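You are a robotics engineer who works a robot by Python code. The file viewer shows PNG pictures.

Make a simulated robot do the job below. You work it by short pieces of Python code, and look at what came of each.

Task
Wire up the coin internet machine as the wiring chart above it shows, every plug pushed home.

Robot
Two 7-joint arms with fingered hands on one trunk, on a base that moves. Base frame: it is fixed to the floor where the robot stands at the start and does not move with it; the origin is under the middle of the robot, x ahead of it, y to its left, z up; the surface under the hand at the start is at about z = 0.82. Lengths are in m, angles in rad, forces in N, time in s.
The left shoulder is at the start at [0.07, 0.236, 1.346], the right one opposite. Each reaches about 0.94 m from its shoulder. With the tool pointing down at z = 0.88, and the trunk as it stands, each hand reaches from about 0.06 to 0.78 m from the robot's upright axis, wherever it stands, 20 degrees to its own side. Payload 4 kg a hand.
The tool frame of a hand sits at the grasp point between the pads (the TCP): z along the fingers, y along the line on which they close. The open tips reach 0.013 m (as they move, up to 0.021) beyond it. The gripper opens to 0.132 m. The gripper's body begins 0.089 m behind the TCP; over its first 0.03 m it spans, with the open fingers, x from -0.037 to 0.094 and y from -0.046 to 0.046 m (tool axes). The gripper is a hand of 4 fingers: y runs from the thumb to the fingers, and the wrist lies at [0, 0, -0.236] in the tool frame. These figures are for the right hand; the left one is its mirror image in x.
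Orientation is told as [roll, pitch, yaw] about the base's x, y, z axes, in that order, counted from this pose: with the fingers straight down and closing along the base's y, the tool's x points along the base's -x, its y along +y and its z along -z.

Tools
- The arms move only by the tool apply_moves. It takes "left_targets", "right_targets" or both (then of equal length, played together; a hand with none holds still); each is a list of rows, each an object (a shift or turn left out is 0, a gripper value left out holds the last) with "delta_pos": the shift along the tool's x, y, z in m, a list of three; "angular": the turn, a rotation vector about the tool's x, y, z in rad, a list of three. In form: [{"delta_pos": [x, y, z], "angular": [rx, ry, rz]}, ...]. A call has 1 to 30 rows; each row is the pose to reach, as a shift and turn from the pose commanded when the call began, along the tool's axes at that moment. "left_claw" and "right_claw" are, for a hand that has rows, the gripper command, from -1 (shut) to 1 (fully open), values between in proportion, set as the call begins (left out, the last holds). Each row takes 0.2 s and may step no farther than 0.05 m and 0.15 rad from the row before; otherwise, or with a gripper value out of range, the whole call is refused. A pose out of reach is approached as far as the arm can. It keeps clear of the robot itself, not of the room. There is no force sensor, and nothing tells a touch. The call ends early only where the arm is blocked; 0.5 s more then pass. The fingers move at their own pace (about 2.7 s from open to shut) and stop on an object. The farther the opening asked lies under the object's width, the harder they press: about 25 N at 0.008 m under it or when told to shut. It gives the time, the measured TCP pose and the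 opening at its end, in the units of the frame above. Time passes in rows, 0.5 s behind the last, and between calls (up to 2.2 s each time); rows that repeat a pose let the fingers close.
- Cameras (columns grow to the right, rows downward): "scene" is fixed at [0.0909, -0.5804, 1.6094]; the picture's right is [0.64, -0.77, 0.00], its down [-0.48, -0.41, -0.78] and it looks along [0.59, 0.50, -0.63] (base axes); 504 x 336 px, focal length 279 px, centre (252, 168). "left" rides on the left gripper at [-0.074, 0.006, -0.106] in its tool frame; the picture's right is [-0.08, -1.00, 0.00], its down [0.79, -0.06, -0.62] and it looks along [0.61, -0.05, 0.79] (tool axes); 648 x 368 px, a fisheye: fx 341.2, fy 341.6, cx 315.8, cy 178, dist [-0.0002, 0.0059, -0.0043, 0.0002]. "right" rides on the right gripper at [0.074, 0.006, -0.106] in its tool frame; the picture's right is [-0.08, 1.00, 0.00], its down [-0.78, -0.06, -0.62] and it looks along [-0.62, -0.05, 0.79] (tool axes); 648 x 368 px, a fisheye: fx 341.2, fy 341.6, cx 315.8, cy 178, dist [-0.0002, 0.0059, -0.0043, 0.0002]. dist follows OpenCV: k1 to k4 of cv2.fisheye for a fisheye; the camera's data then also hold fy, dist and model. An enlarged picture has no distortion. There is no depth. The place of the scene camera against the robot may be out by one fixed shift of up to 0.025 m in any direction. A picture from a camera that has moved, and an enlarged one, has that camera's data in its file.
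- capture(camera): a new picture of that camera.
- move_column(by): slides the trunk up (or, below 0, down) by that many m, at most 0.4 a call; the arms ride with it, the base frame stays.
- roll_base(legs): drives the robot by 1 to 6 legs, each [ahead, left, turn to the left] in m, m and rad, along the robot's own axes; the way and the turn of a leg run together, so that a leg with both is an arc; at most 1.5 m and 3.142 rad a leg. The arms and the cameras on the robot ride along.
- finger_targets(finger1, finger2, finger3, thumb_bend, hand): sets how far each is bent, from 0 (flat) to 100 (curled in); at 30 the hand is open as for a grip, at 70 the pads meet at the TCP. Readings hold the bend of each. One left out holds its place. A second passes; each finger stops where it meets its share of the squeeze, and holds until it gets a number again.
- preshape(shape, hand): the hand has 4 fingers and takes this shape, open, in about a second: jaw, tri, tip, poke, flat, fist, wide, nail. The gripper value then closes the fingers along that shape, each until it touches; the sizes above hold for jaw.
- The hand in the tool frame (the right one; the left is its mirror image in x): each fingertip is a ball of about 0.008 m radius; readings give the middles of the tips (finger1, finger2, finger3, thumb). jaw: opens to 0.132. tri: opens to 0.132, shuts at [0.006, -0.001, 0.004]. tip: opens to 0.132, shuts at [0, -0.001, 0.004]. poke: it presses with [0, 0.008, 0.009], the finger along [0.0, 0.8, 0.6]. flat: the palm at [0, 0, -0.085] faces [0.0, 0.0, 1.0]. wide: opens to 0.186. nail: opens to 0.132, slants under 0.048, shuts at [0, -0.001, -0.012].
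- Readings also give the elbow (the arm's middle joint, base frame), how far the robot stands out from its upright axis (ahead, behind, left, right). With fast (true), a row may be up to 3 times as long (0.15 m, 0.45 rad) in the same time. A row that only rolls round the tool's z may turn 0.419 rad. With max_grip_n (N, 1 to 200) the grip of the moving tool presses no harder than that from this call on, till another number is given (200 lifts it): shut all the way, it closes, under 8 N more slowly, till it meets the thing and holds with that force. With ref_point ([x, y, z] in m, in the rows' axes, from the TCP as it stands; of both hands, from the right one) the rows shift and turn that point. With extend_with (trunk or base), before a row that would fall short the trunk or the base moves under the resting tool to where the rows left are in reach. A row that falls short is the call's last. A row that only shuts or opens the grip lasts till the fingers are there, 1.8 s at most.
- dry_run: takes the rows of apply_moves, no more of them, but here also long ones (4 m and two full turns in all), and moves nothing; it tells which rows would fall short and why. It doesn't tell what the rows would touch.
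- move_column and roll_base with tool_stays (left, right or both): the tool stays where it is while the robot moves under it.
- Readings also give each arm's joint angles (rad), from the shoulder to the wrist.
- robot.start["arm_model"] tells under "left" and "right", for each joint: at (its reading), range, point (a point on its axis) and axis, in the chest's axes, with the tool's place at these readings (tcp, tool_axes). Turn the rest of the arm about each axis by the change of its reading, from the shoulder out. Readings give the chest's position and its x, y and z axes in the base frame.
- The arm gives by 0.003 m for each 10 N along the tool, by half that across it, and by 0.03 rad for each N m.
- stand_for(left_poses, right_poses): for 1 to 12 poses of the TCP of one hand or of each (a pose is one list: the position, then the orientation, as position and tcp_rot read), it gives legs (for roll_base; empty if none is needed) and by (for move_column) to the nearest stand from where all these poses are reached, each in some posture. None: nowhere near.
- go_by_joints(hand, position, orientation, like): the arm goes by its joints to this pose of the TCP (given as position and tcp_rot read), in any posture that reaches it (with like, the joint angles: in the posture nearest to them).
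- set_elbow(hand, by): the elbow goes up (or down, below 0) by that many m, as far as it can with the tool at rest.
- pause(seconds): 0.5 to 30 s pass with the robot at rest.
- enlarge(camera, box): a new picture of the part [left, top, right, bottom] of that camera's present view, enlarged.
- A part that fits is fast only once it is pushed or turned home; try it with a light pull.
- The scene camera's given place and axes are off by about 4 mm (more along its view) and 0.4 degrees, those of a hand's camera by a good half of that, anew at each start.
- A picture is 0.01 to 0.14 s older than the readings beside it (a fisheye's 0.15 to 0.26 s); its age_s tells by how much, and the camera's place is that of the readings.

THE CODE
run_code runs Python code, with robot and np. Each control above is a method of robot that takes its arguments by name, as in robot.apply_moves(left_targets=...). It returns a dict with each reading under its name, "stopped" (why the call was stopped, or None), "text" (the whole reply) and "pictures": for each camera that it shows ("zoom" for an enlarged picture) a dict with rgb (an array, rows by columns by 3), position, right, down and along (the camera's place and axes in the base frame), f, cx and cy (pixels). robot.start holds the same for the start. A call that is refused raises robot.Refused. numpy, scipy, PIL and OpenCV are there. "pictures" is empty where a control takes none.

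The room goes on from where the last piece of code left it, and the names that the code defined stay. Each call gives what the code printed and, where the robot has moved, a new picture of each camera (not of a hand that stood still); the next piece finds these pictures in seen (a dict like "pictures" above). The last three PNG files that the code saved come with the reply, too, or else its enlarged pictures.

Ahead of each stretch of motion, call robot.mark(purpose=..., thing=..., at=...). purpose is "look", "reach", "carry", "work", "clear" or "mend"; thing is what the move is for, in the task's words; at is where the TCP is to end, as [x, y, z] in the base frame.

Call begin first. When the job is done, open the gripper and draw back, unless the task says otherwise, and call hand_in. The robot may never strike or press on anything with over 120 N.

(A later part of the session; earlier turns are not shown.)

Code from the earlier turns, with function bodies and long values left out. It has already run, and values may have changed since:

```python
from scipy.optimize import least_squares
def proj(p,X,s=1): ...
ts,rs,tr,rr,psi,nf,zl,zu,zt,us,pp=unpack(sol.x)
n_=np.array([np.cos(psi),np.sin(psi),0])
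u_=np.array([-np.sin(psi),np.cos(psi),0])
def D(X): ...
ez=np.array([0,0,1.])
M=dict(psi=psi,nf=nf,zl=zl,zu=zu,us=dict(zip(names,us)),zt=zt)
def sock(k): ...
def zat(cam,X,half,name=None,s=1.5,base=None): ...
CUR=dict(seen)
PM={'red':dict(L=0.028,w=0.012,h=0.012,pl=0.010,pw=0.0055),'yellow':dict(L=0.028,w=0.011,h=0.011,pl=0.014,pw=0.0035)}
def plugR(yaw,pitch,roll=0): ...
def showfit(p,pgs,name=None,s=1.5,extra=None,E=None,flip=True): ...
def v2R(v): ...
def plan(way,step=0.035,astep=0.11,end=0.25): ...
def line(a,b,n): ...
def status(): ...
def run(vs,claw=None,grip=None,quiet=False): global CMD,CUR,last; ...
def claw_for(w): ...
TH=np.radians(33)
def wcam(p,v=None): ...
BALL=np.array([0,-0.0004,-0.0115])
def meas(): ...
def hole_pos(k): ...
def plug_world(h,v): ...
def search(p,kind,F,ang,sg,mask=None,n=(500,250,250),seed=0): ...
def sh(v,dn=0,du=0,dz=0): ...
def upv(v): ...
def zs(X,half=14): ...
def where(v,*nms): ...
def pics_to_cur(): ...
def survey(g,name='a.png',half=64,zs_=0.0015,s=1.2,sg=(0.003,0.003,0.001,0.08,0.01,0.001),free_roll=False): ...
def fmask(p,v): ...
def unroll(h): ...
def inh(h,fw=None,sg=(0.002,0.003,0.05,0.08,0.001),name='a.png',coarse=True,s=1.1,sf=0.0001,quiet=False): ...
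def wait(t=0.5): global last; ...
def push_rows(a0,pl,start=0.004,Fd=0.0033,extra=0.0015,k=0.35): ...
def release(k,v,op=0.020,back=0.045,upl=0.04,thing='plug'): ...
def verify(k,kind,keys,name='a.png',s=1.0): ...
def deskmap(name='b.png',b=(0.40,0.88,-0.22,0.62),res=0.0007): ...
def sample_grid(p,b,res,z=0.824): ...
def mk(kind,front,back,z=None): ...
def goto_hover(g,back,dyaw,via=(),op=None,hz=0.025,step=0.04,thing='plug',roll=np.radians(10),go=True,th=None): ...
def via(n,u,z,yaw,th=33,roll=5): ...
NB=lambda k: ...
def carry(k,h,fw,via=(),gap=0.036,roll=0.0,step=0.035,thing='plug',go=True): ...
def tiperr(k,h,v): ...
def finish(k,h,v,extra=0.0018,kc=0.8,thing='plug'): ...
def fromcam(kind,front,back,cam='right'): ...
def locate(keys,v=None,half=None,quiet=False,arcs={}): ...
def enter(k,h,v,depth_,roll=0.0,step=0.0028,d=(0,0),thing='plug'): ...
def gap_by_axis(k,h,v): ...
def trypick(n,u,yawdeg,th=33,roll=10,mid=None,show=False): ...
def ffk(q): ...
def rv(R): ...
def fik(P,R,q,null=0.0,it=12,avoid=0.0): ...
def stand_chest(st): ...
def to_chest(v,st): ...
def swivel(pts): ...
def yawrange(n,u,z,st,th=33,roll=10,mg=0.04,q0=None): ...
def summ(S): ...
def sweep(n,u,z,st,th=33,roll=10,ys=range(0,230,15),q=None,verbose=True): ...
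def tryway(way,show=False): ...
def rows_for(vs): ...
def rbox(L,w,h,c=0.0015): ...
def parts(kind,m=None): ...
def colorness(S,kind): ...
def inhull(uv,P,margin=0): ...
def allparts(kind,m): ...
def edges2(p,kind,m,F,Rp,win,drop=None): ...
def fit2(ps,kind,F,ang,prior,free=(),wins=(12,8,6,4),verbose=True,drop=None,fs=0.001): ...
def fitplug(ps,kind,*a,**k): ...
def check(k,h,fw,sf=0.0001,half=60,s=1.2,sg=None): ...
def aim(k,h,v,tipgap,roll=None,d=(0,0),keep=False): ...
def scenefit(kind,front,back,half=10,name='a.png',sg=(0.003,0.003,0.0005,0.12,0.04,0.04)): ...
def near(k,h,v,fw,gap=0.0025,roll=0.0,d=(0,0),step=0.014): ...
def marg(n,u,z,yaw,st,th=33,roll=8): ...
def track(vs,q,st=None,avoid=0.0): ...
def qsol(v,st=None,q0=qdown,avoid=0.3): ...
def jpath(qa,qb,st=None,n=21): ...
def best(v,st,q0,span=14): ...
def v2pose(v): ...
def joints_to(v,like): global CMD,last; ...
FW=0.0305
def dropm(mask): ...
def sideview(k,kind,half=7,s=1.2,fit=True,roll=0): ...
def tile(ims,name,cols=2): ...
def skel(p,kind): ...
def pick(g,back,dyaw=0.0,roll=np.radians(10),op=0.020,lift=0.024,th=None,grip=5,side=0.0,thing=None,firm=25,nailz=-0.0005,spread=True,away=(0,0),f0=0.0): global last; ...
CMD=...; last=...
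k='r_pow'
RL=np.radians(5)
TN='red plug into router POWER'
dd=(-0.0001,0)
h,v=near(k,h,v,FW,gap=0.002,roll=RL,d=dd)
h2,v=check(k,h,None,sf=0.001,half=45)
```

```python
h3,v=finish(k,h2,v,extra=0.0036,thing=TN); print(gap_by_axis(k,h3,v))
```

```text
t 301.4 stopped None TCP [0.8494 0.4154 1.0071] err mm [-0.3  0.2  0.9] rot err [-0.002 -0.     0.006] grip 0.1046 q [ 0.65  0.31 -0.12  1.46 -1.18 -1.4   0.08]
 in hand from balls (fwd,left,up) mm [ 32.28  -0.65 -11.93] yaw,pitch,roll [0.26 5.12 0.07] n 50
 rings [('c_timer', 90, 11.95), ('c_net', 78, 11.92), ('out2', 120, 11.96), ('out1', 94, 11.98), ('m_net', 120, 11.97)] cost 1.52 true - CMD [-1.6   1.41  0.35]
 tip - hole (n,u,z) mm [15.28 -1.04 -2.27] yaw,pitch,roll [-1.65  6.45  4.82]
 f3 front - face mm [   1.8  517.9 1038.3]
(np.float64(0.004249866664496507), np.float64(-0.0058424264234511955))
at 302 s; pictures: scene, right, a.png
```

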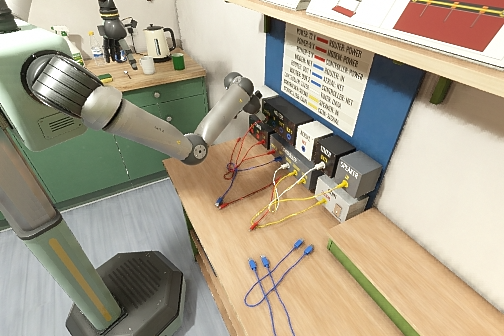

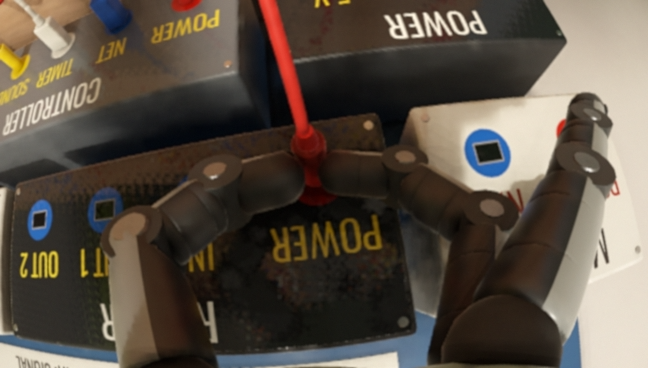

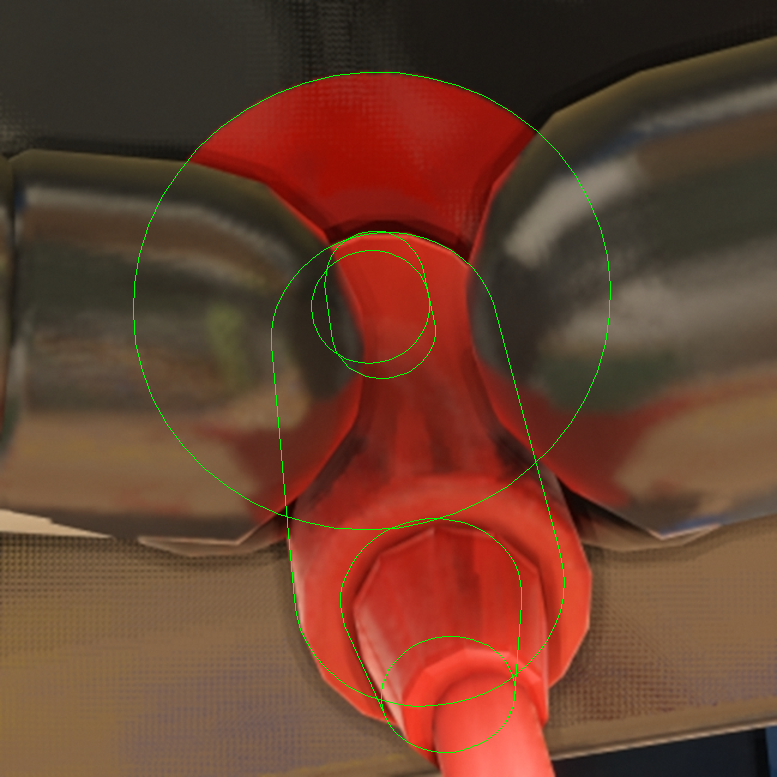

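```python
def onaxis(k,kind,v,gap0=0.002,sgn=0.004,name='a.png',half=50,s=1.2,mask=True):
    p=wcam(zat('right',sock(k)-n_*0.022,half,base=wcam(CUR['right'],v)),v); m_=fmask(p,v); rect=kind in('blue','white')
    sg=[0.0003,sgn,0.0003]
    F,ang=search(p,kind,hole_pos(k)-n_*gap0,[psi,0,0],[sgn*0.93,sgn*0.37,0.0004,0.03,0.04,0.02 if rect else 0.001],m_)
    m=dict(PM[kind]); x0=np.r_[(F-hole_pos(k))@n_,0,0,ang[0]-psi,ang[1],ang[2]]; x=x0.copy(); pr=np.array([sgn,0.0002,0.0002,0.04,0.04,0.02 if rect else 0.001])
    FF=lambda x:(hole_pos(k)+n_*x[0]+u_*x[1]+ez*x[2],plugR(psi+x[3],x[4],x[5]))
    for win in (14,10,6,4):
        a,b,t,nr,E,w=edges2(p,kind,m,*FF(x),win,dropm(m_))
        def f(x):
            F,R=FF(x); uvs=proj(p,np.vstack(allparts(kind,m))@R.T+F); r=((uvs[a]*(1-t)+uvs[b]*t-E)*nr).sum(1)/max(1,win/4)
            return np.r_[np.sign(r)*np.sqrt(np.log1p(r**2))*0.5*w,(x-np.r_[x0[0],0,0,0,0,0])/pr]
        x=least_squares(f,x,x_scale=[0.001]*3+[0.03]*3).x
    F,R=FF(x); g=dict(kind=kind,F=F,R=R,m=m); B=v[:3]+v2R(v)@BALL
    print(k,'front-hole',(x[:3]*1000).round(2),'ang',np.degrees(x[3:]).round(1),'front from balls',(D(F-B)*1000).round(1),len(E))
    showfit(p,[g],name,s,E=E); return g
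g=onaxis(k,'red',v,gap0=0.004)
print(last['right_fingertips'],last['right_bend'])
tile(list(sideview(k,'red')),'b.png')
```

```text
r_pow front-hole [-4.49 -0.   -0.35] ang [ 0.1  4.6 -0. ] front from balls [22.2  0.3 -8.2] 165
[[0.023, 0.1035, -0.0125], [0.0002, 0.0085, -0.0104], [-0.0227, 0.1038, -0.0127], [0.0001, -0.0128, -0.012]] [0.0, 74.0, 0.0, 89.0]
r_pow ring (75, np.float64(12.13), array([-0. , -0.5, -0.1])) front - hole [-0.78 -0.25  0.05] [-0.8 -1.   0. ] 37
at 302 s; pictures: a.png, b.png
```

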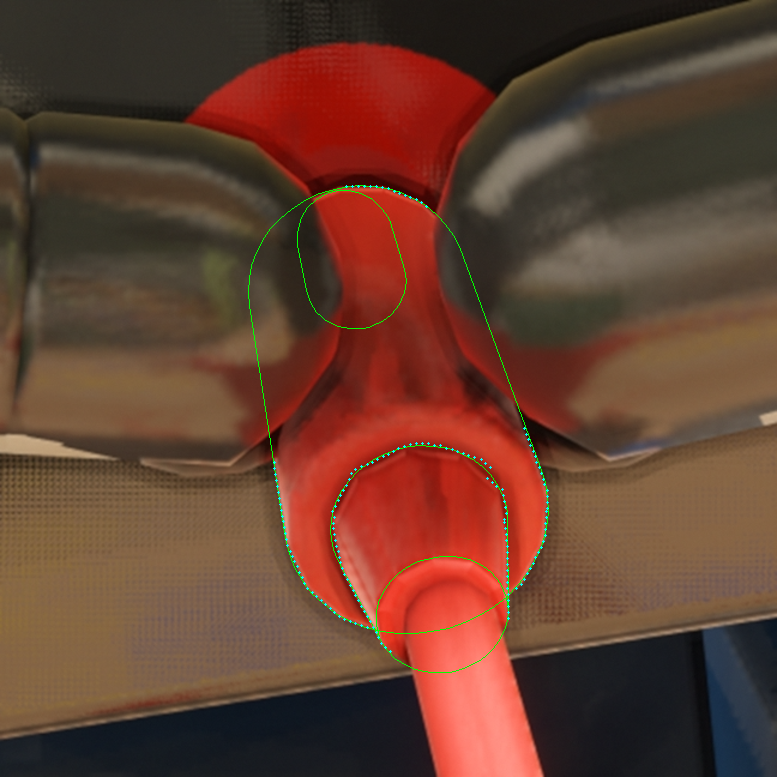

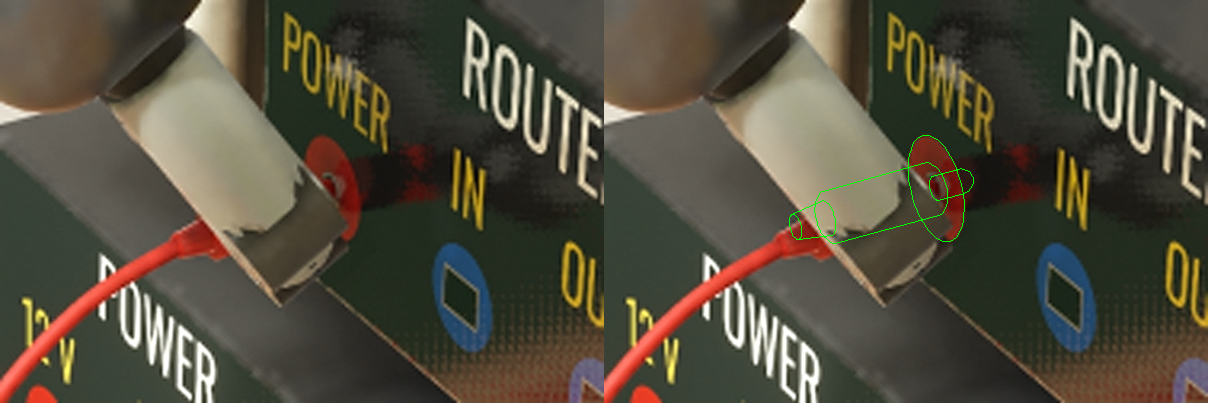

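```python
TN='red plug into router POWER'
Bt=v[:3]+v2R(v)@BALL; want=g['F']-g['R'][:,0]*0.034+ez*0.0003; dlt=want-Bt; print(D(dlt)*1000)
w0=CMD.copy(); w0[:3]=CMD[:3]+n_*D(v[:3]-CMD[:3])[0]*0.5
tgt=CMD.copy(); tgt[:3]=CMD[:3]+dlt-n_*0.0007; mid=sh(tgt,-0.0005,0,0.0075)
robot.mark(purpose='mend',thing=TN,at=tgt[:3].tolist())
run([w0,w0],claw=claw_for(0.0125),grip=25,quiet=True); print(last['right_grip_width'])
run(plan([mid,tgt],step=0.007),quiet=True); wait()
v=locate(NB(k)); g=onaxis(k,'red',v,gap0=0.0045,sgn=0.002); print(last['right_fingertips'])
```

```text
[-11.6828   0.1677 -10.6328]
0.0111
t 305.6 stopped None TCP [0.8364 0.4151 0.9949] err mm [-1.  -0.3 -0.6] rot err [-0.001  0.001 -0.002] grip 0.0123 q [ 0.61  0.31 -0.13  1.5  -1.18 -1.4   0.1 ]
 rings [('c_timer', 89, 12.11), ('c_net', 77, 12.1), ('c_pow', 99, 12.08), ('out2', 120, 12.12), ('r_pow', 95, 12.1), ('m_net', 67, 12.06)] cost 0.92 true - CMD [-1.21  1.13  0.14]
r_pow front-hole [-4.32 -0.05 -0.5 ] ang [0.2 4.8 0. ] front from balls [34.4  0.3  2.5] 206
[[0.0233, 0.1032, -0.0118], [0.0001, 0.0136, -0.0109], [-0.0228, 0.1033, -0.0126], [0.0005, -0.0161, -0.0115]]
at 306 s; pictures: scene, right, a.png
```

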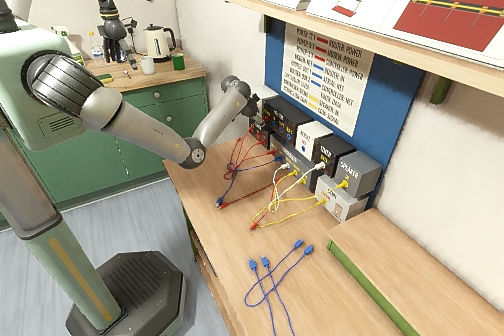

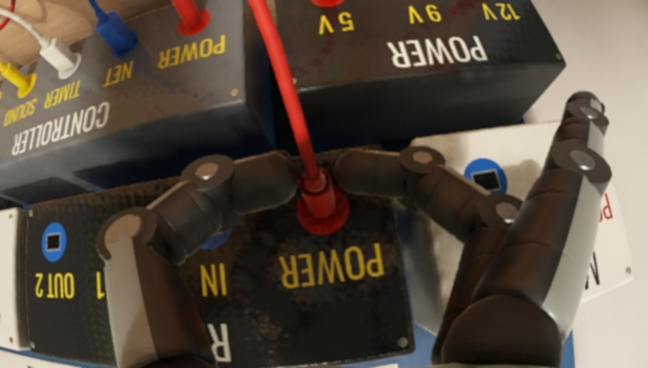

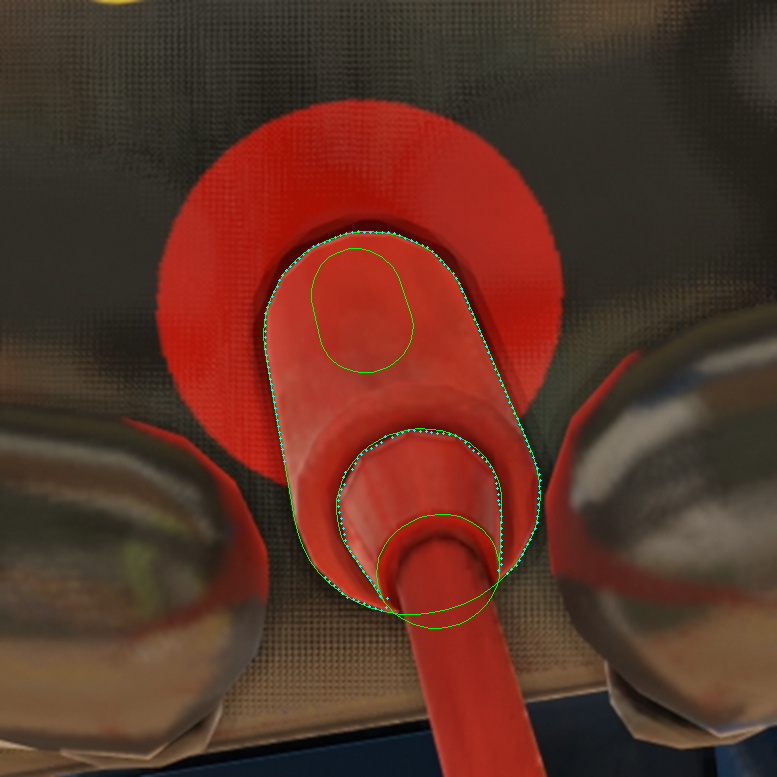

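```python
w=CMD.copy(); up_=sh(w,0.0003,0,0.0032)
run([w,w,w,sh(w,0,0,0.0016),up_],claw=-1,grip=25,quiet=True); print(last['right_grip_width'],last['right_fingertips'])
last=robot.finger_targets(hand='right',finger1=0,finger3=0); CUR['right']=robot.capture(camera='right')['pictures']['right']; status(); print(last['right_fingertips'])
v=locate(NB(k)); g=onaxis(k,'red',v,gap0=0.004,sgn=0.002)
```

```text
0.0006 [[0.0235, 0.0818, 0.0032], [-0.0004, 0.0071, -0.0111], [-0.0241, 0.0821, 0.0019], [-0.0003, -0.0104, -0.0128]]
t 308.6 stopped None TCP [0.8362 0.4153 0.9986] err mm [-1.5 -0.1 -0.1] rot err [-0.001  0.004 -0.002] grip 0.1006 q [ 0.62  0.3  -0.11  1.5  -1.19 -1.41  0.1 ]
[[0.023, 0.1027, -0.0124], [-0.0004, 0.0071, -0.0111], [-0.0233, 0.1025, -0.0129], [-0.0003, -0.0104, -0.0128]]
 rings [('c_timer', 89, 12.1), ('c_net', 79, 12.07), ('c_pow', 99, 12.07), ('out2', 120, 12.12), ('out1', 60, 12.12), ('r_pow', 72, 11.98), ('m_net', 82, 12.03)] cost 1.44 true - CMD [-1.81  1.25 -1.08]
r_pow front-hole [-3.29 -0.01  0.06] ang [-1.3 -4.1 -0. ] front from balls [35.7  0.2  1.1] 80
at 309 s; pictures: scene, right, a.png
```

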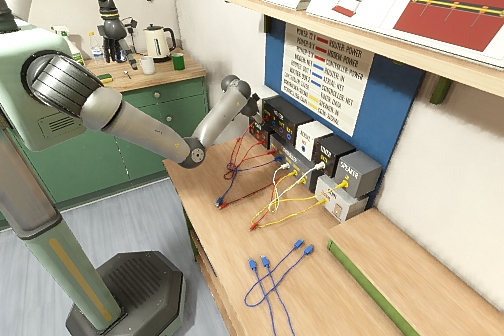

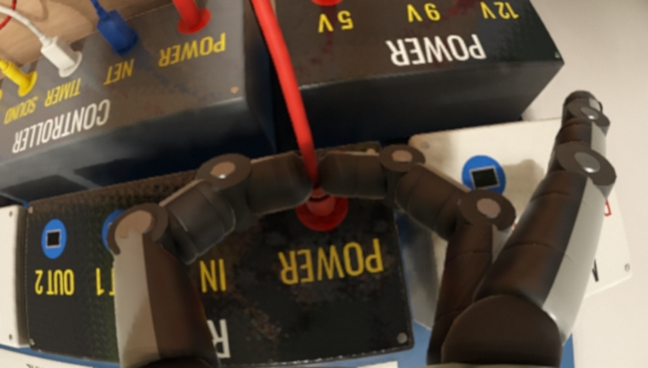

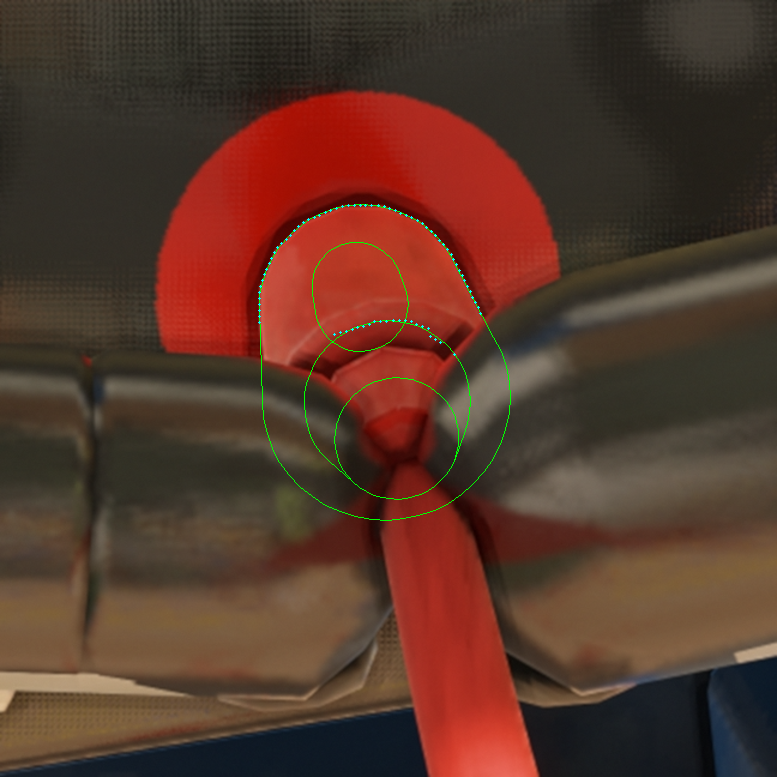

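```python
p=wcam(zat('right',sock(k)-n_*0.022,40,base=wcam(CUR['right'],v)),v); ims=[]
for pit in (-3,-2,-1,0):
    gg=dict(kind='red',F=hole_pos(k)-n_*0.0034+ez*np.radians(-pit)*0.005,R=plugR(psi-0.01,np.radians(pit),0),m=PM['red']); ims.append(showfit(p,[gg],None,0.9))
tile(ims,'a.png')
```

```text
at 309 s; pictures: a.png
```

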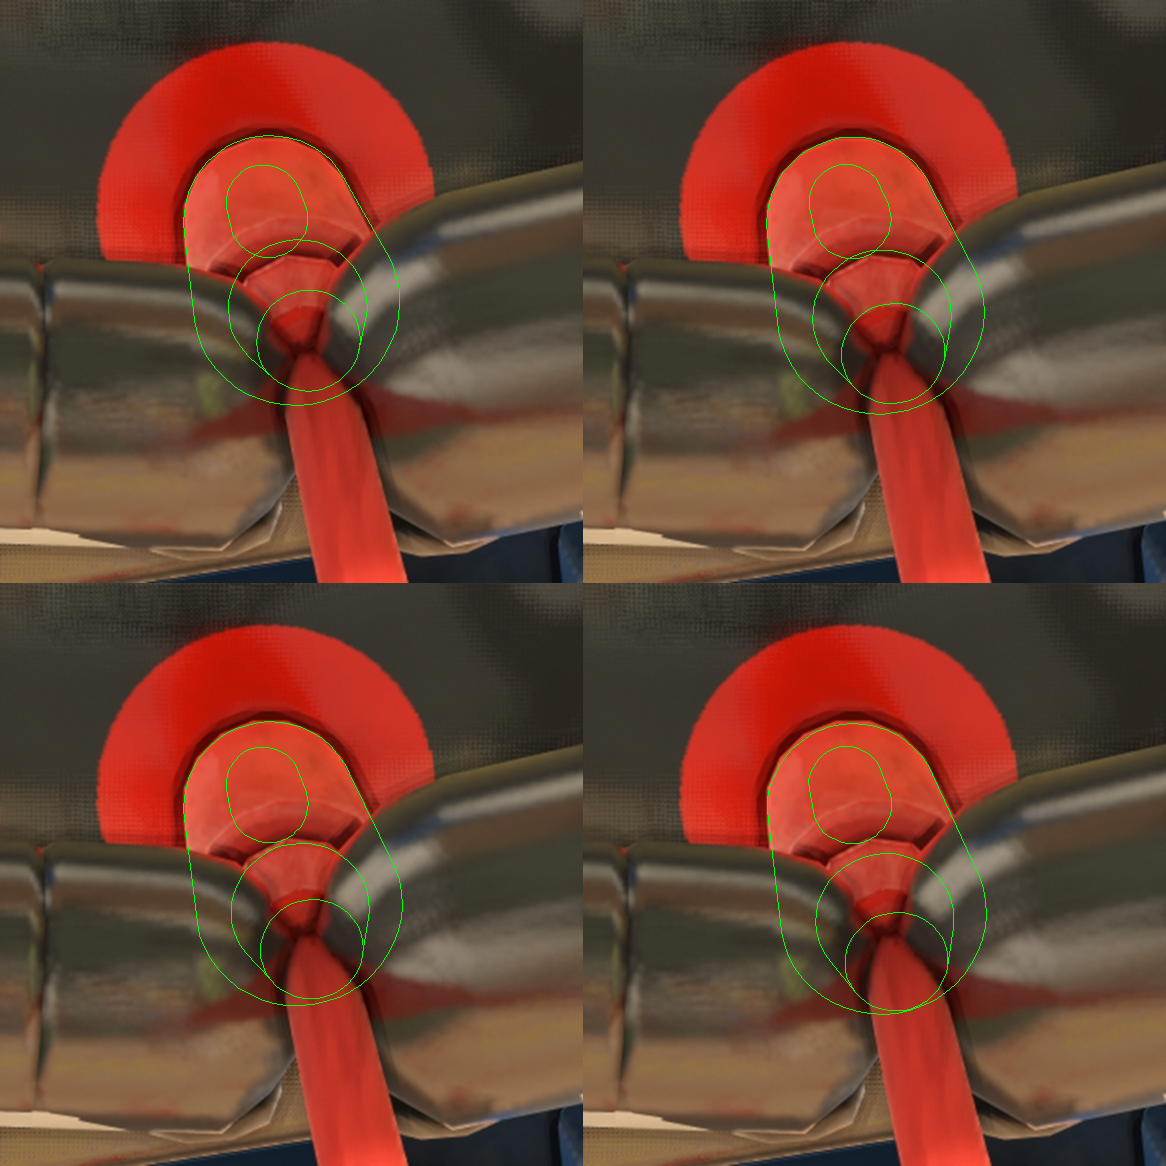

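```python
c=sh(CMD,0.001,-0.0004,-0.0004); e=sh(c,0.0062)
robot.mark(purpose='work',thing=TN,at=e[:3].tolist())
run([c]+line(c,e,3),quiet=True); wait()
v=locate(NB(k)); print('ball to face',(M['nf']-D(v[:3]+v2R(v)@BALL)[0])*1000); g=onaxis(k,'red',v,gap0=0.0,sgn=0.002,half=40); tile(list(sideview(k,'red')),'b.png')
```

```text
t 310.4 stopped None TCP [0.8419 0.4169 0.997 ] err mm [-3.   1.9 -1.3] rot err [-0.003  0.001  0.   ] grip 0.1009 q [ 0.63  0.32 -0.14  1.48 -1.16 -1.39  0.09]
 rings [('c_timer', 89, 12.06), ('c_net', 80, 12.04), ('c_pow', 99, 12.04), ('out2', 120, 12.08), ('out1', 73, 12.09), ('r_pow', 63, 11.97), ('m_net', 94, 11.98)] cost 0.91 true - CMD [-3.63  1.82 -0.89]
ball to face 33.60591000065105
r_pow front-hole [ 1.57 -0.02  0.05] ang [-0.7 -1.7  0. ] front from balls [35.2  0.   1.3] 75
r_pow ring (94, np.float64(12.1), array([ 0. , -0.5, -0. ])) front - hole [0.81 0.34 0.03] [-0.5 -0.8  0. ] 39
at 310 s; pictures: scene, right, a.png, b.png
```

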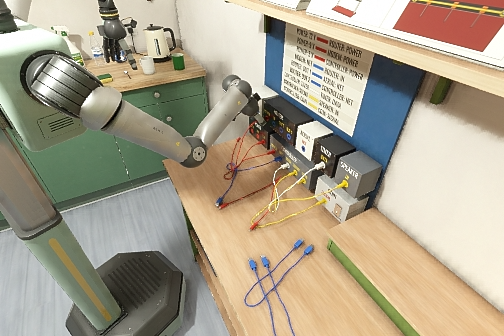

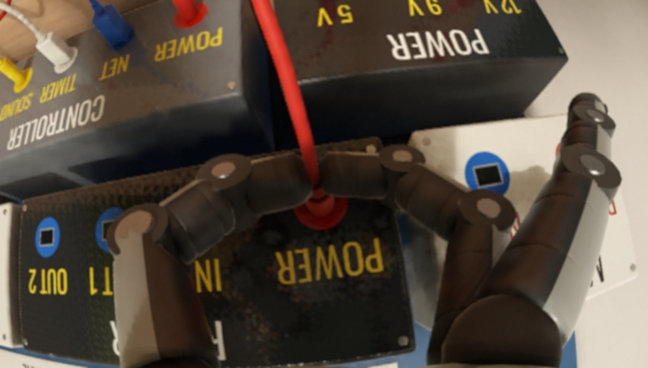

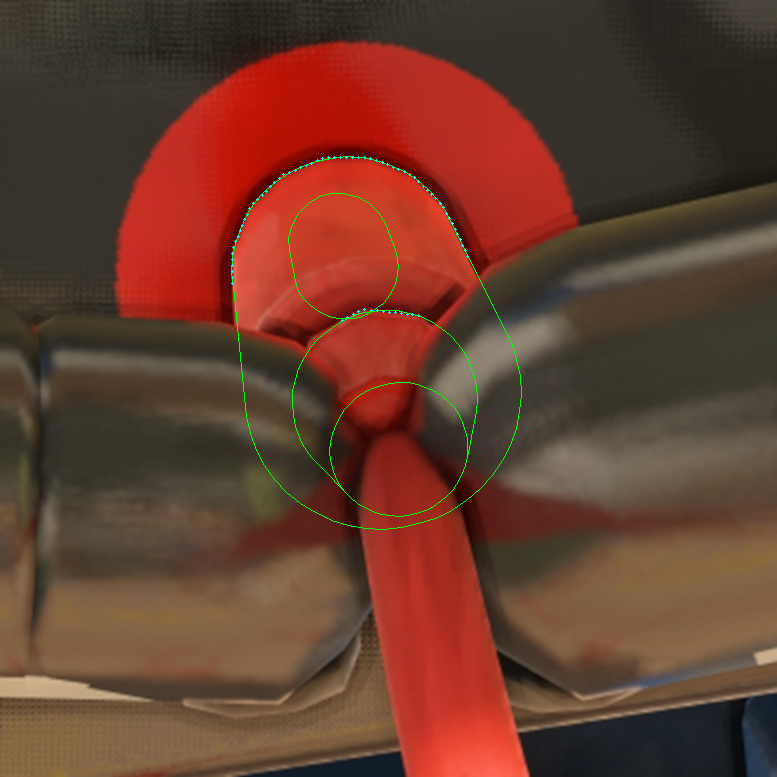

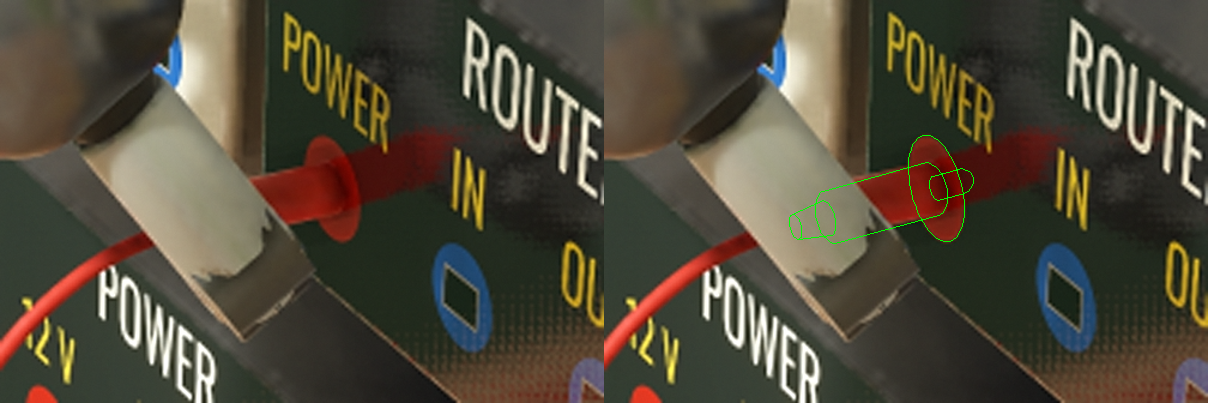

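```python
run([sh(CMD,0.002,0,0)],quiet=True); wait()
v=locate(NB(k)); print('ball to face',(M['nf']-D(v[:3]+v2R(v)@BALL)[0])*1000); g=onaxis(k,'red',v,gap0=0.0,sgn=0.002,half=40,name=None); _=sideview(k,'red')
```

```text
t 311.3 stopped None TCP [0.842  0.4173 0.9968] err mm [-4.8  2.3 -1.5] rot err [-0.003  0.001  0.   ] grip 0.1009 q [ 0.63  0.32 -0.15  1.48 -1.15 -1.38  0.09]
 rings [('c_timer', 89, 12.08), ('c_net', 80, 12.04), ('c_pow', 99, 12.04), ('out2', 120, 12.1), ('out1', 75, 12.02), ('r_pow', 63, 11.98), ('m_net', 91, 12.01)] cost 0.99 true - CMD [-5.36  2.22 -1.08]
ball to face 33.34016915267879
r_pow front-hole [1.43 0.07 0.05] ang [-1.5 -1.6 -0. ] front from balls [34.8 -0.3  1.5] 74
r_pow ring (94, np.float64(12.12), array([-0. , -0.5, -0. ])) front - hole [0.73 0.33 0.05] [-0.6 -0.8  0. ] 39
at 311 s; pictures: scene, 1117_zoom.png, 1118_zoom.png, 1119_zoom.png
```

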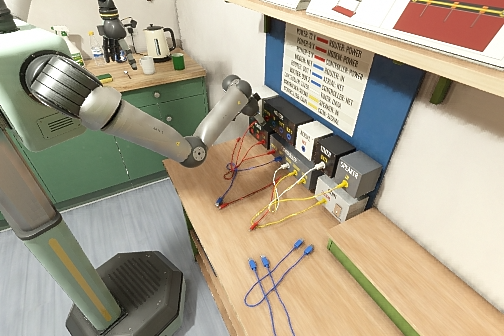

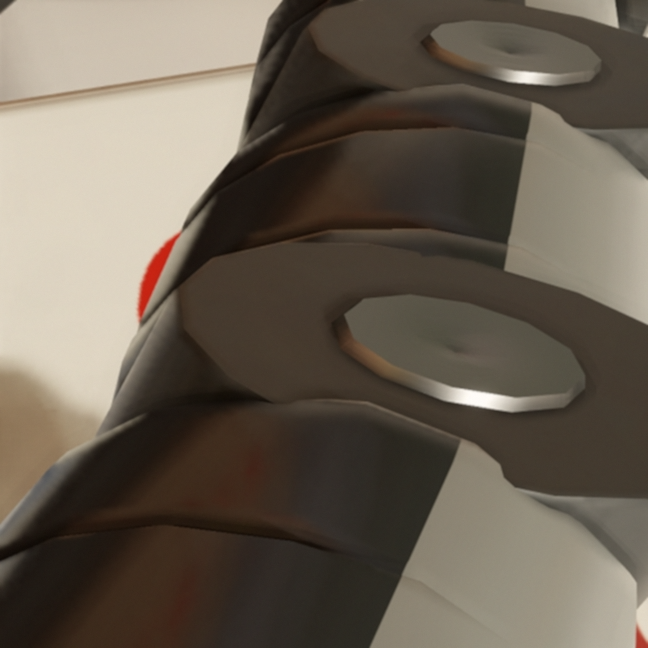

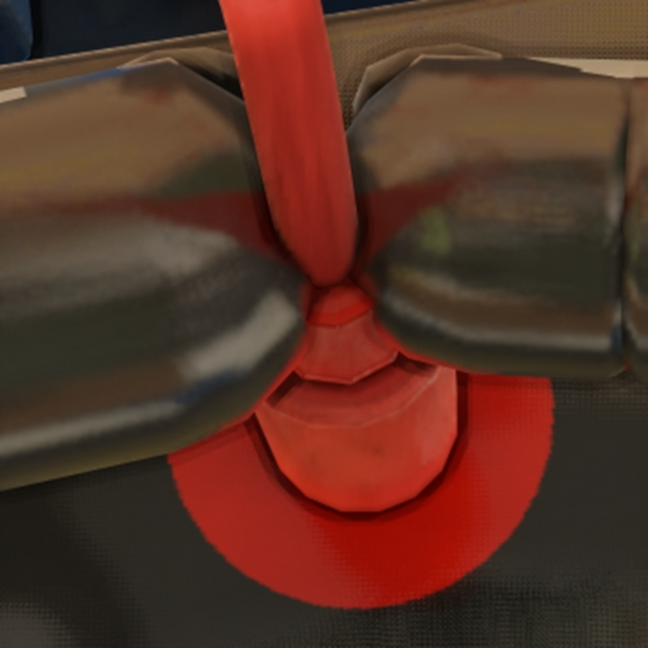

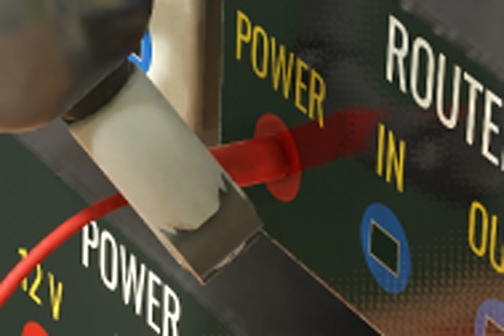

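```python
release(k,v,op=0.0185,thing='red plug',back=0.042,upl=0.048); wait()
verify(k,'red',NB(k)); _=sideview(k,'red'); deskmap(b=(0.42,0.88,0.0,0.66),res=0.0006)
```

```text
t 313.9 stopped None TCP [0.799  0.4123 1.0452] err mm [-0.6 -0.5 -0.1] rot err [-0.001 -0.001  0.   ] grip 0.0197 q [ 0.54 -0.02  0.23  1.72 -1.19 -1.74 -0.24]
t 314.4 stopped None TCP [0.7988 0.4127 1.0453] err mm [-0.8  0.   0. ] rot err [-0.001 -0.001  0.   ] grip 0.0197 q [ 0.54 -0.02  0.23  1.72 -1.19 -1.74 -0.24]
r_pow front - hole mm [0.4  0.01 0.09] [-1.8 -0.7  0. ]
r_pow ring (95, np.float64(12.12), array([ 0. , -0.5, -0.1])) front - hole [0.68 0.29 0.04] [-0.7 -0.8 -0. ] 68
at 314 s; pictures: scene, right, a.png, b.png
```

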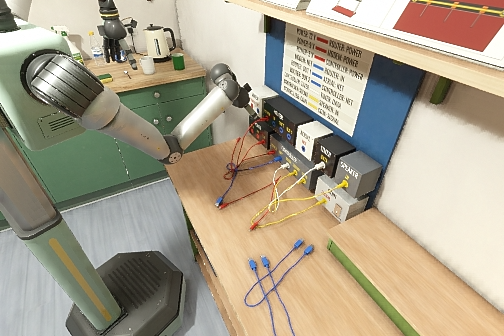

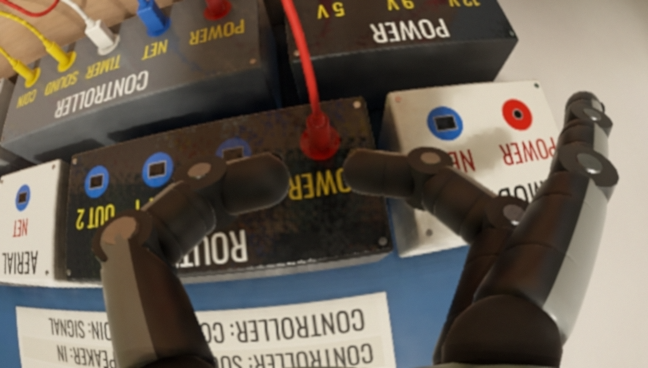

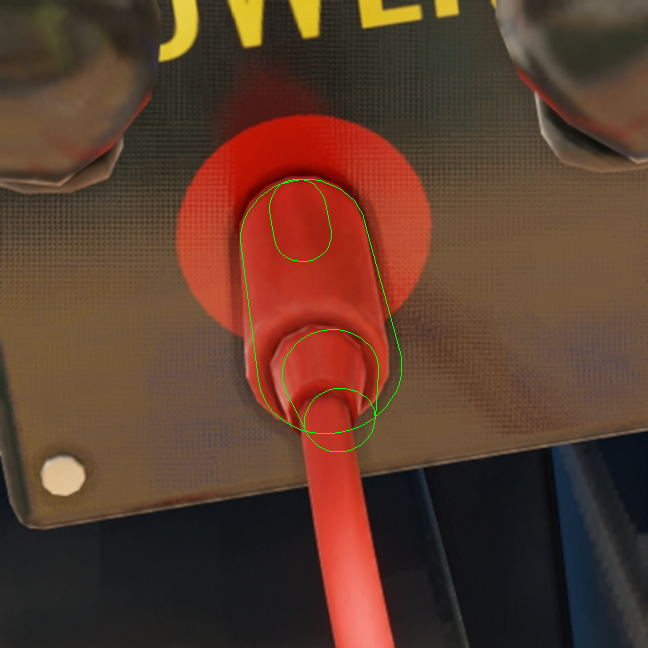

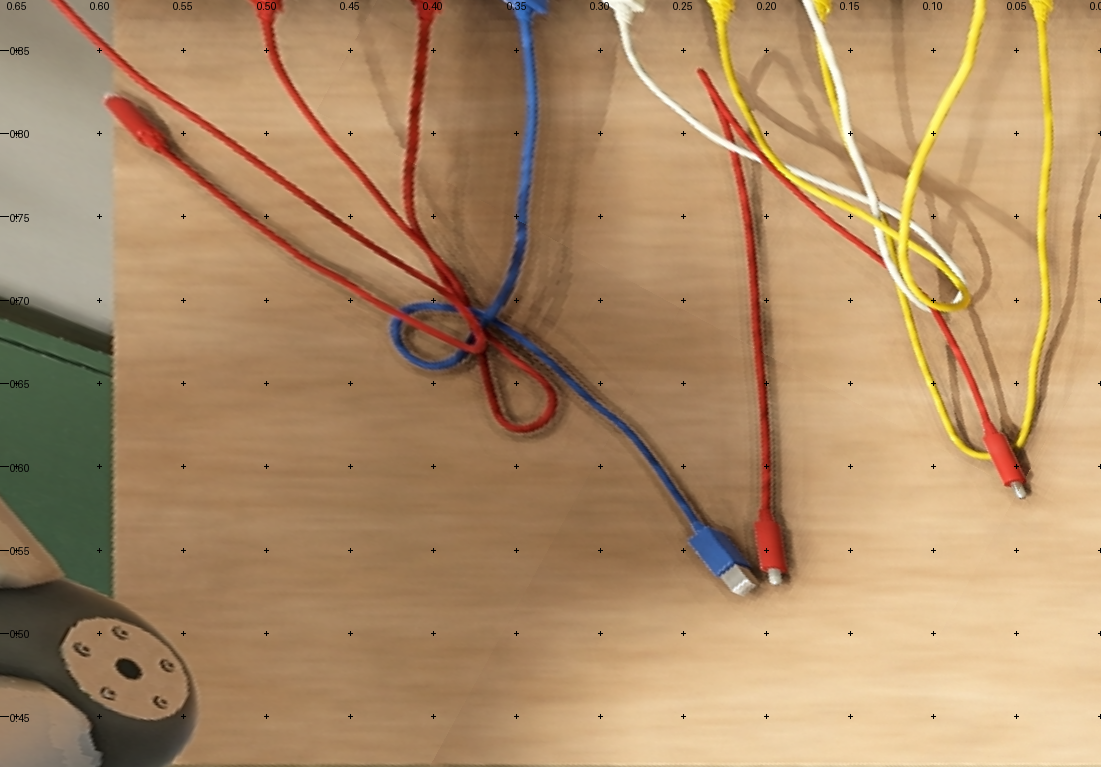

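```python
g=scenefit('red',(0.817,0.589),(0.797,0.569),name='b.png')
R2=np.radians(3)
ok=goto_hover(g,0.031,0,via=[via(0.765,0.47,1.04,8,34,4),via(0.765,0.54,0.95,35,33,3)],op=0.0185,thing='red cable, second plug',roll=R2)
if ok: g=survey(g,half=54)
```

```text
red F [0.8165 0.5858 0.825 ] yaw,pitch,roll deg [43.45 -0.84  0.  ] {} sd [0.77 0.66 0.49] [1.17 1.45 0.06] n [40] cost 1.4
 clear mm [('f1tip', 'desk', -2.6), ('tdip', 'desk', 7.0), ('f1dip', 'desk', 8.7), ('f2dip', 'desk', 10.7)]
t 317.8 stopped None TCP [0.7959 0.568  0.8475] err mm [-1.5 -0.4 -0.5] rot err [-0.002  0.     0.002] grip 0.0197 q [ 0.58  0.2  -0.35  1.12 -0.72 -0.87 -0.91]
red F [0.817  0.5838 0.8251] yaw,pitch,roll deg [42.72 -0.43  0.03] {} sd [0.32 0.11 0.15] [0.1  0.26 0.06] n [138] cost 3.4
 from balls [ 31.9  -1.8 -32.2] yaw rel -0.8
at 318 s; pictures: scene, right, b.png, a.png
```

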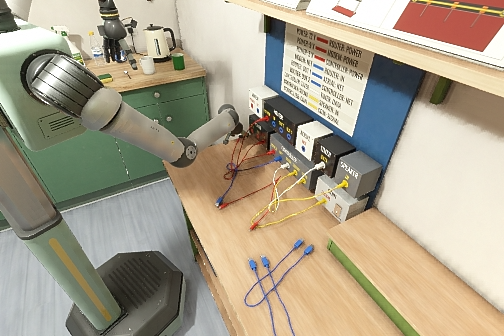

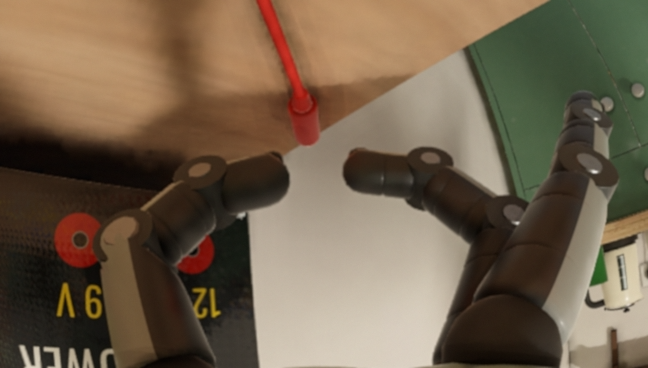

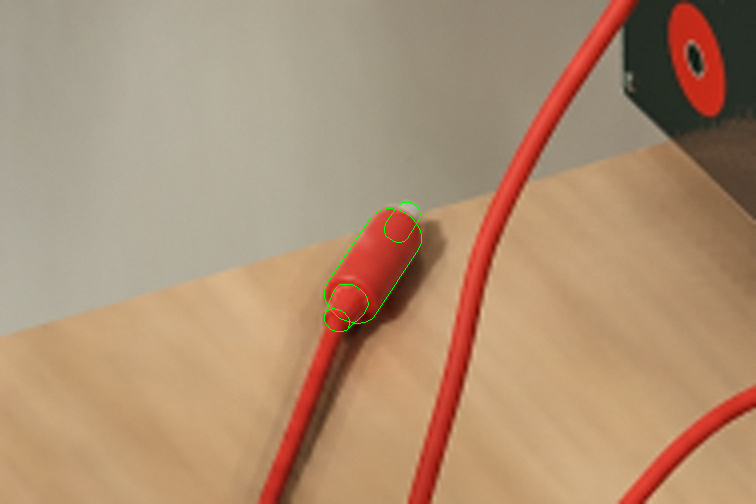

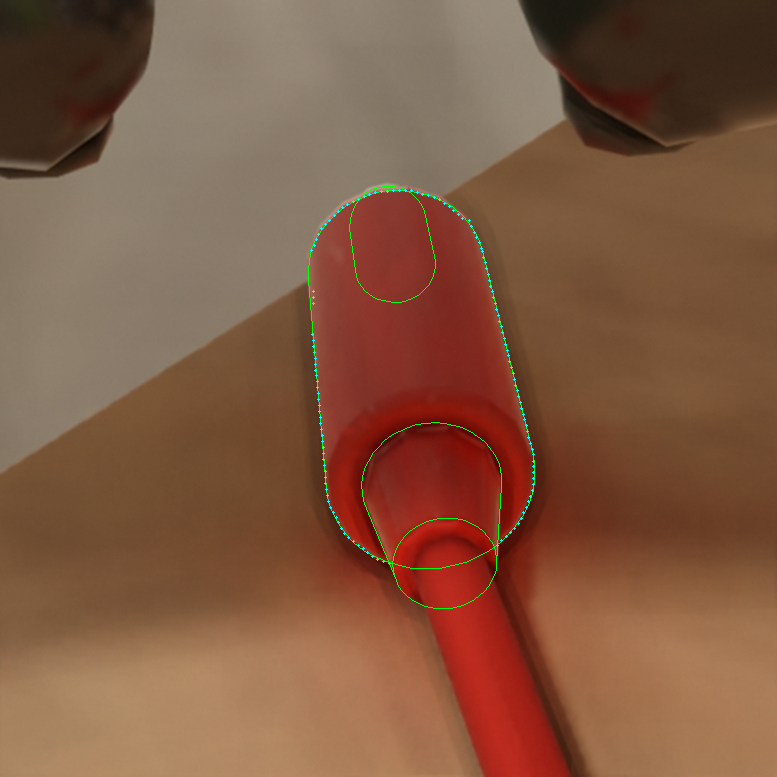

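```python
FW2=0.0325
h=pick(g,0.031,0,roll=R2,op=0.0195,lift=0.026,thing='red cable, second plug',away=(-0.004,-0.006))
h=inh(h,FW2,sg=(0.002,0.003,0.08,0.12,0.001))
v0=np.r_[0,0,0,0,TH,0]; p=h['p']; g2=fit2([p],'red',h['F'],h['ang'],[0.002,0.002,0.002,0.1,0.1,0.001],wins=(8,6,4),drop=dropm(fmask(p,v0)),verbose=False)
print((g2['F']-v2R(v0)@BALL)*1000,np.degrees(g2['ang']))
B=CMD[:3]+v2R(CMD)@BALL
v=meas(); gw_=plug_world(h,v); p2=zs(B,8); showfit(p2,[gw_],'b.png',2,flip=False)
```

```text
clear mm [('f1tip', 'desk', -3.6), ('tdip', 'desk', 6.0), ('f1dip', 'desk', 7.7)]
 down err [-1.3 -0.4  0.2] shut err [-1.2  0.1  0.6] grip 0.0039 [22.0, 74.0, 22.0, 88.0]
 firm 0.0018 [[-0.0004, 0.0084, -0.0112], [0.0002, -0.0139, -0.0112]]
t 325.1 stopped None TCP [0.7934 0.5601 0.8551] err mm [-0.2 -0.6 -0.5] rot err [-0.003  0.002 -0.005] grip 0.1043 q [ 0.56  0.2  -0.31  1.17 -0.74 -0.91 -0.9 ]
[[0.0236, 0.1029, -0.0125], [-0.0004, 0.0084, -0.0112], [-0.0223, 0.0999, -0.01], [0.0002, -0.0139, -0.0112]] [0.0, 74.0, 2.0, 58.0]
 in hand from balls (fwd,left,up) mm [32.54  0.93 -6.04] yaw,pitch,roll [ 5.04 -1.41 -0.04] n 20
[35.1369  0.487  -6.6672] [ 4.395  -0.35   -0.0447]
at 325 s; pictures: scene, right, a.png, b.png
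```

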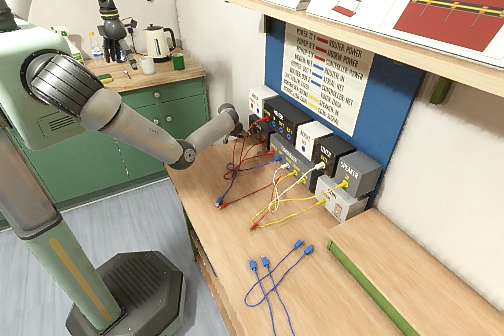

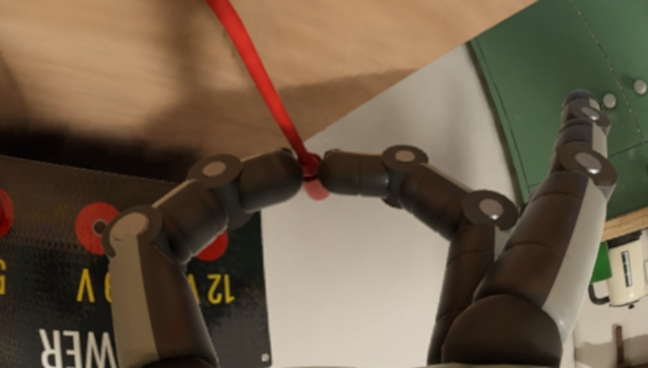

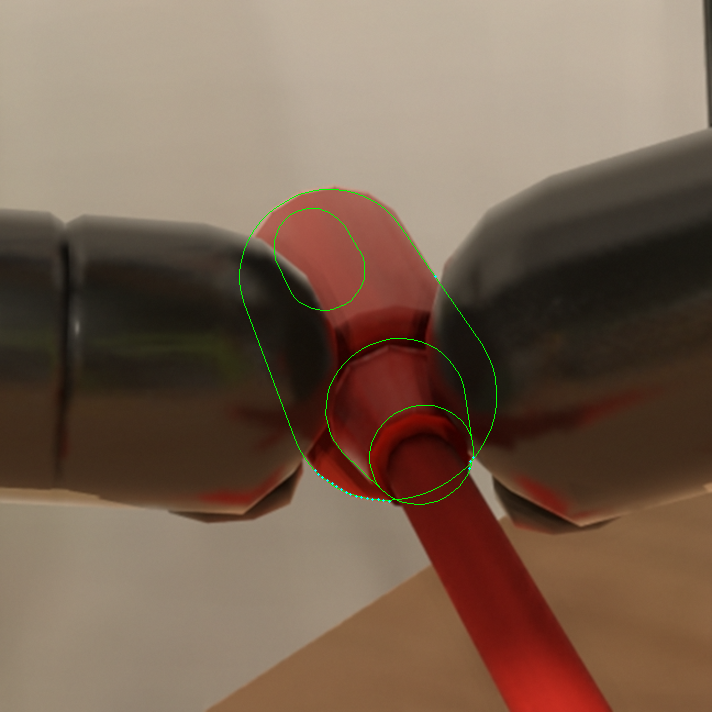

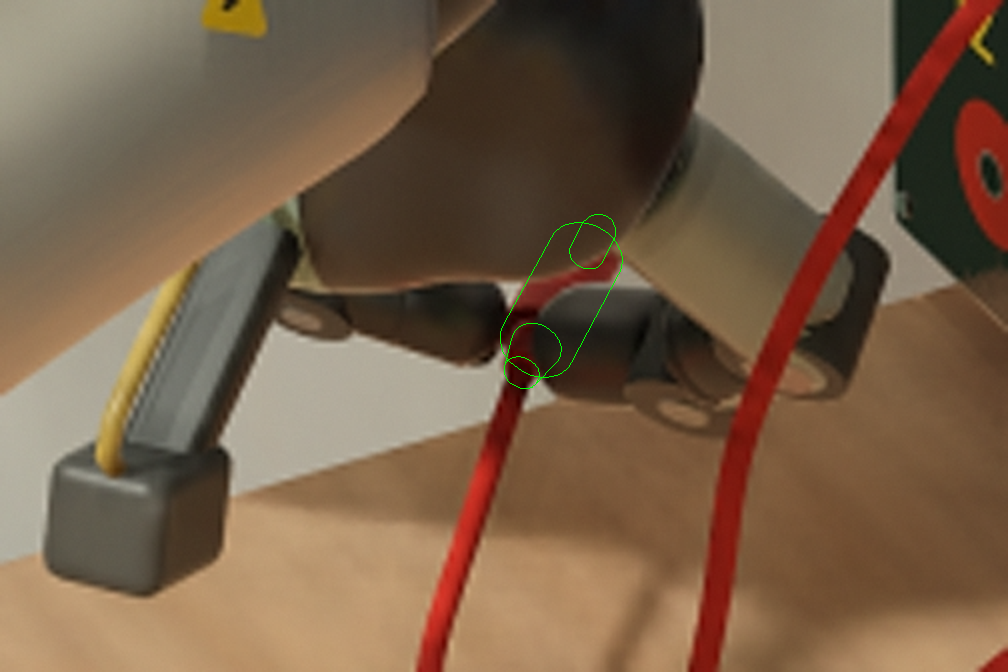

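```python
PM['red']['r0']=0.0038
def fitplug(ps,kind,*a,**k): return fit2(ps,kind,*a,**k)
k='p12'; RL=np.radians(3); FWc=0.0338
h=inh(h,FWc,sg=(0.002,0.003,0.05,0.06,0.001),name=None)
h,v=carry(k,h,FWc,via=[via(0.79,0.554,0.872,18,33,3)],gap=0.028,roll=RL,step=0.03,thing='red plug to POWER 12 V')
if v is not None:
    gw_=plug_world(h,v); p2=zs(gw_['F'],8); showfit(p2,[gw_],'b.png',2,flip=False)
```

```text
in hand from balls (fwd,left,up) mm [33.8   0.57 -6.33] yaw,pitch,roll [ 4.23 -0.93 -0.07] n 76
 clear mm [('f1tip', 'desk', 33.0), ('tdip', 'desk', 42.7), ('f1dip', 'desk', 44.4)]
t 328.0 stopped None TCP [0.8132 0.5506 0.8683] err mm [ 0.3  0.2 -0.8] rot err [-0.003 -0.003  0.001] grip 0.1048 q [ 0.62  0.16 -0.67  1.18 -0.03 -1.25 -0.48]
 in hand from balls (fwd,left,up) mm [33.79  0.82 -6.81] yaw,pitch,roll [ 5.04 -1.67 -0.09] n 77
 rings [('p12', 82, 12.0)] cost 0.68 true - CMD [-0.15  1.5  -0.54]
 tip - hole (n,u,z) mm [-18.64   1.84  -0.98] yaw,pitch,roll [ 0.95 -0.48  2.86]
 f3 front - face mm [-28.3 652.5 898. ]
at 328 s; pictures: scene, right, a.png, b.png
```

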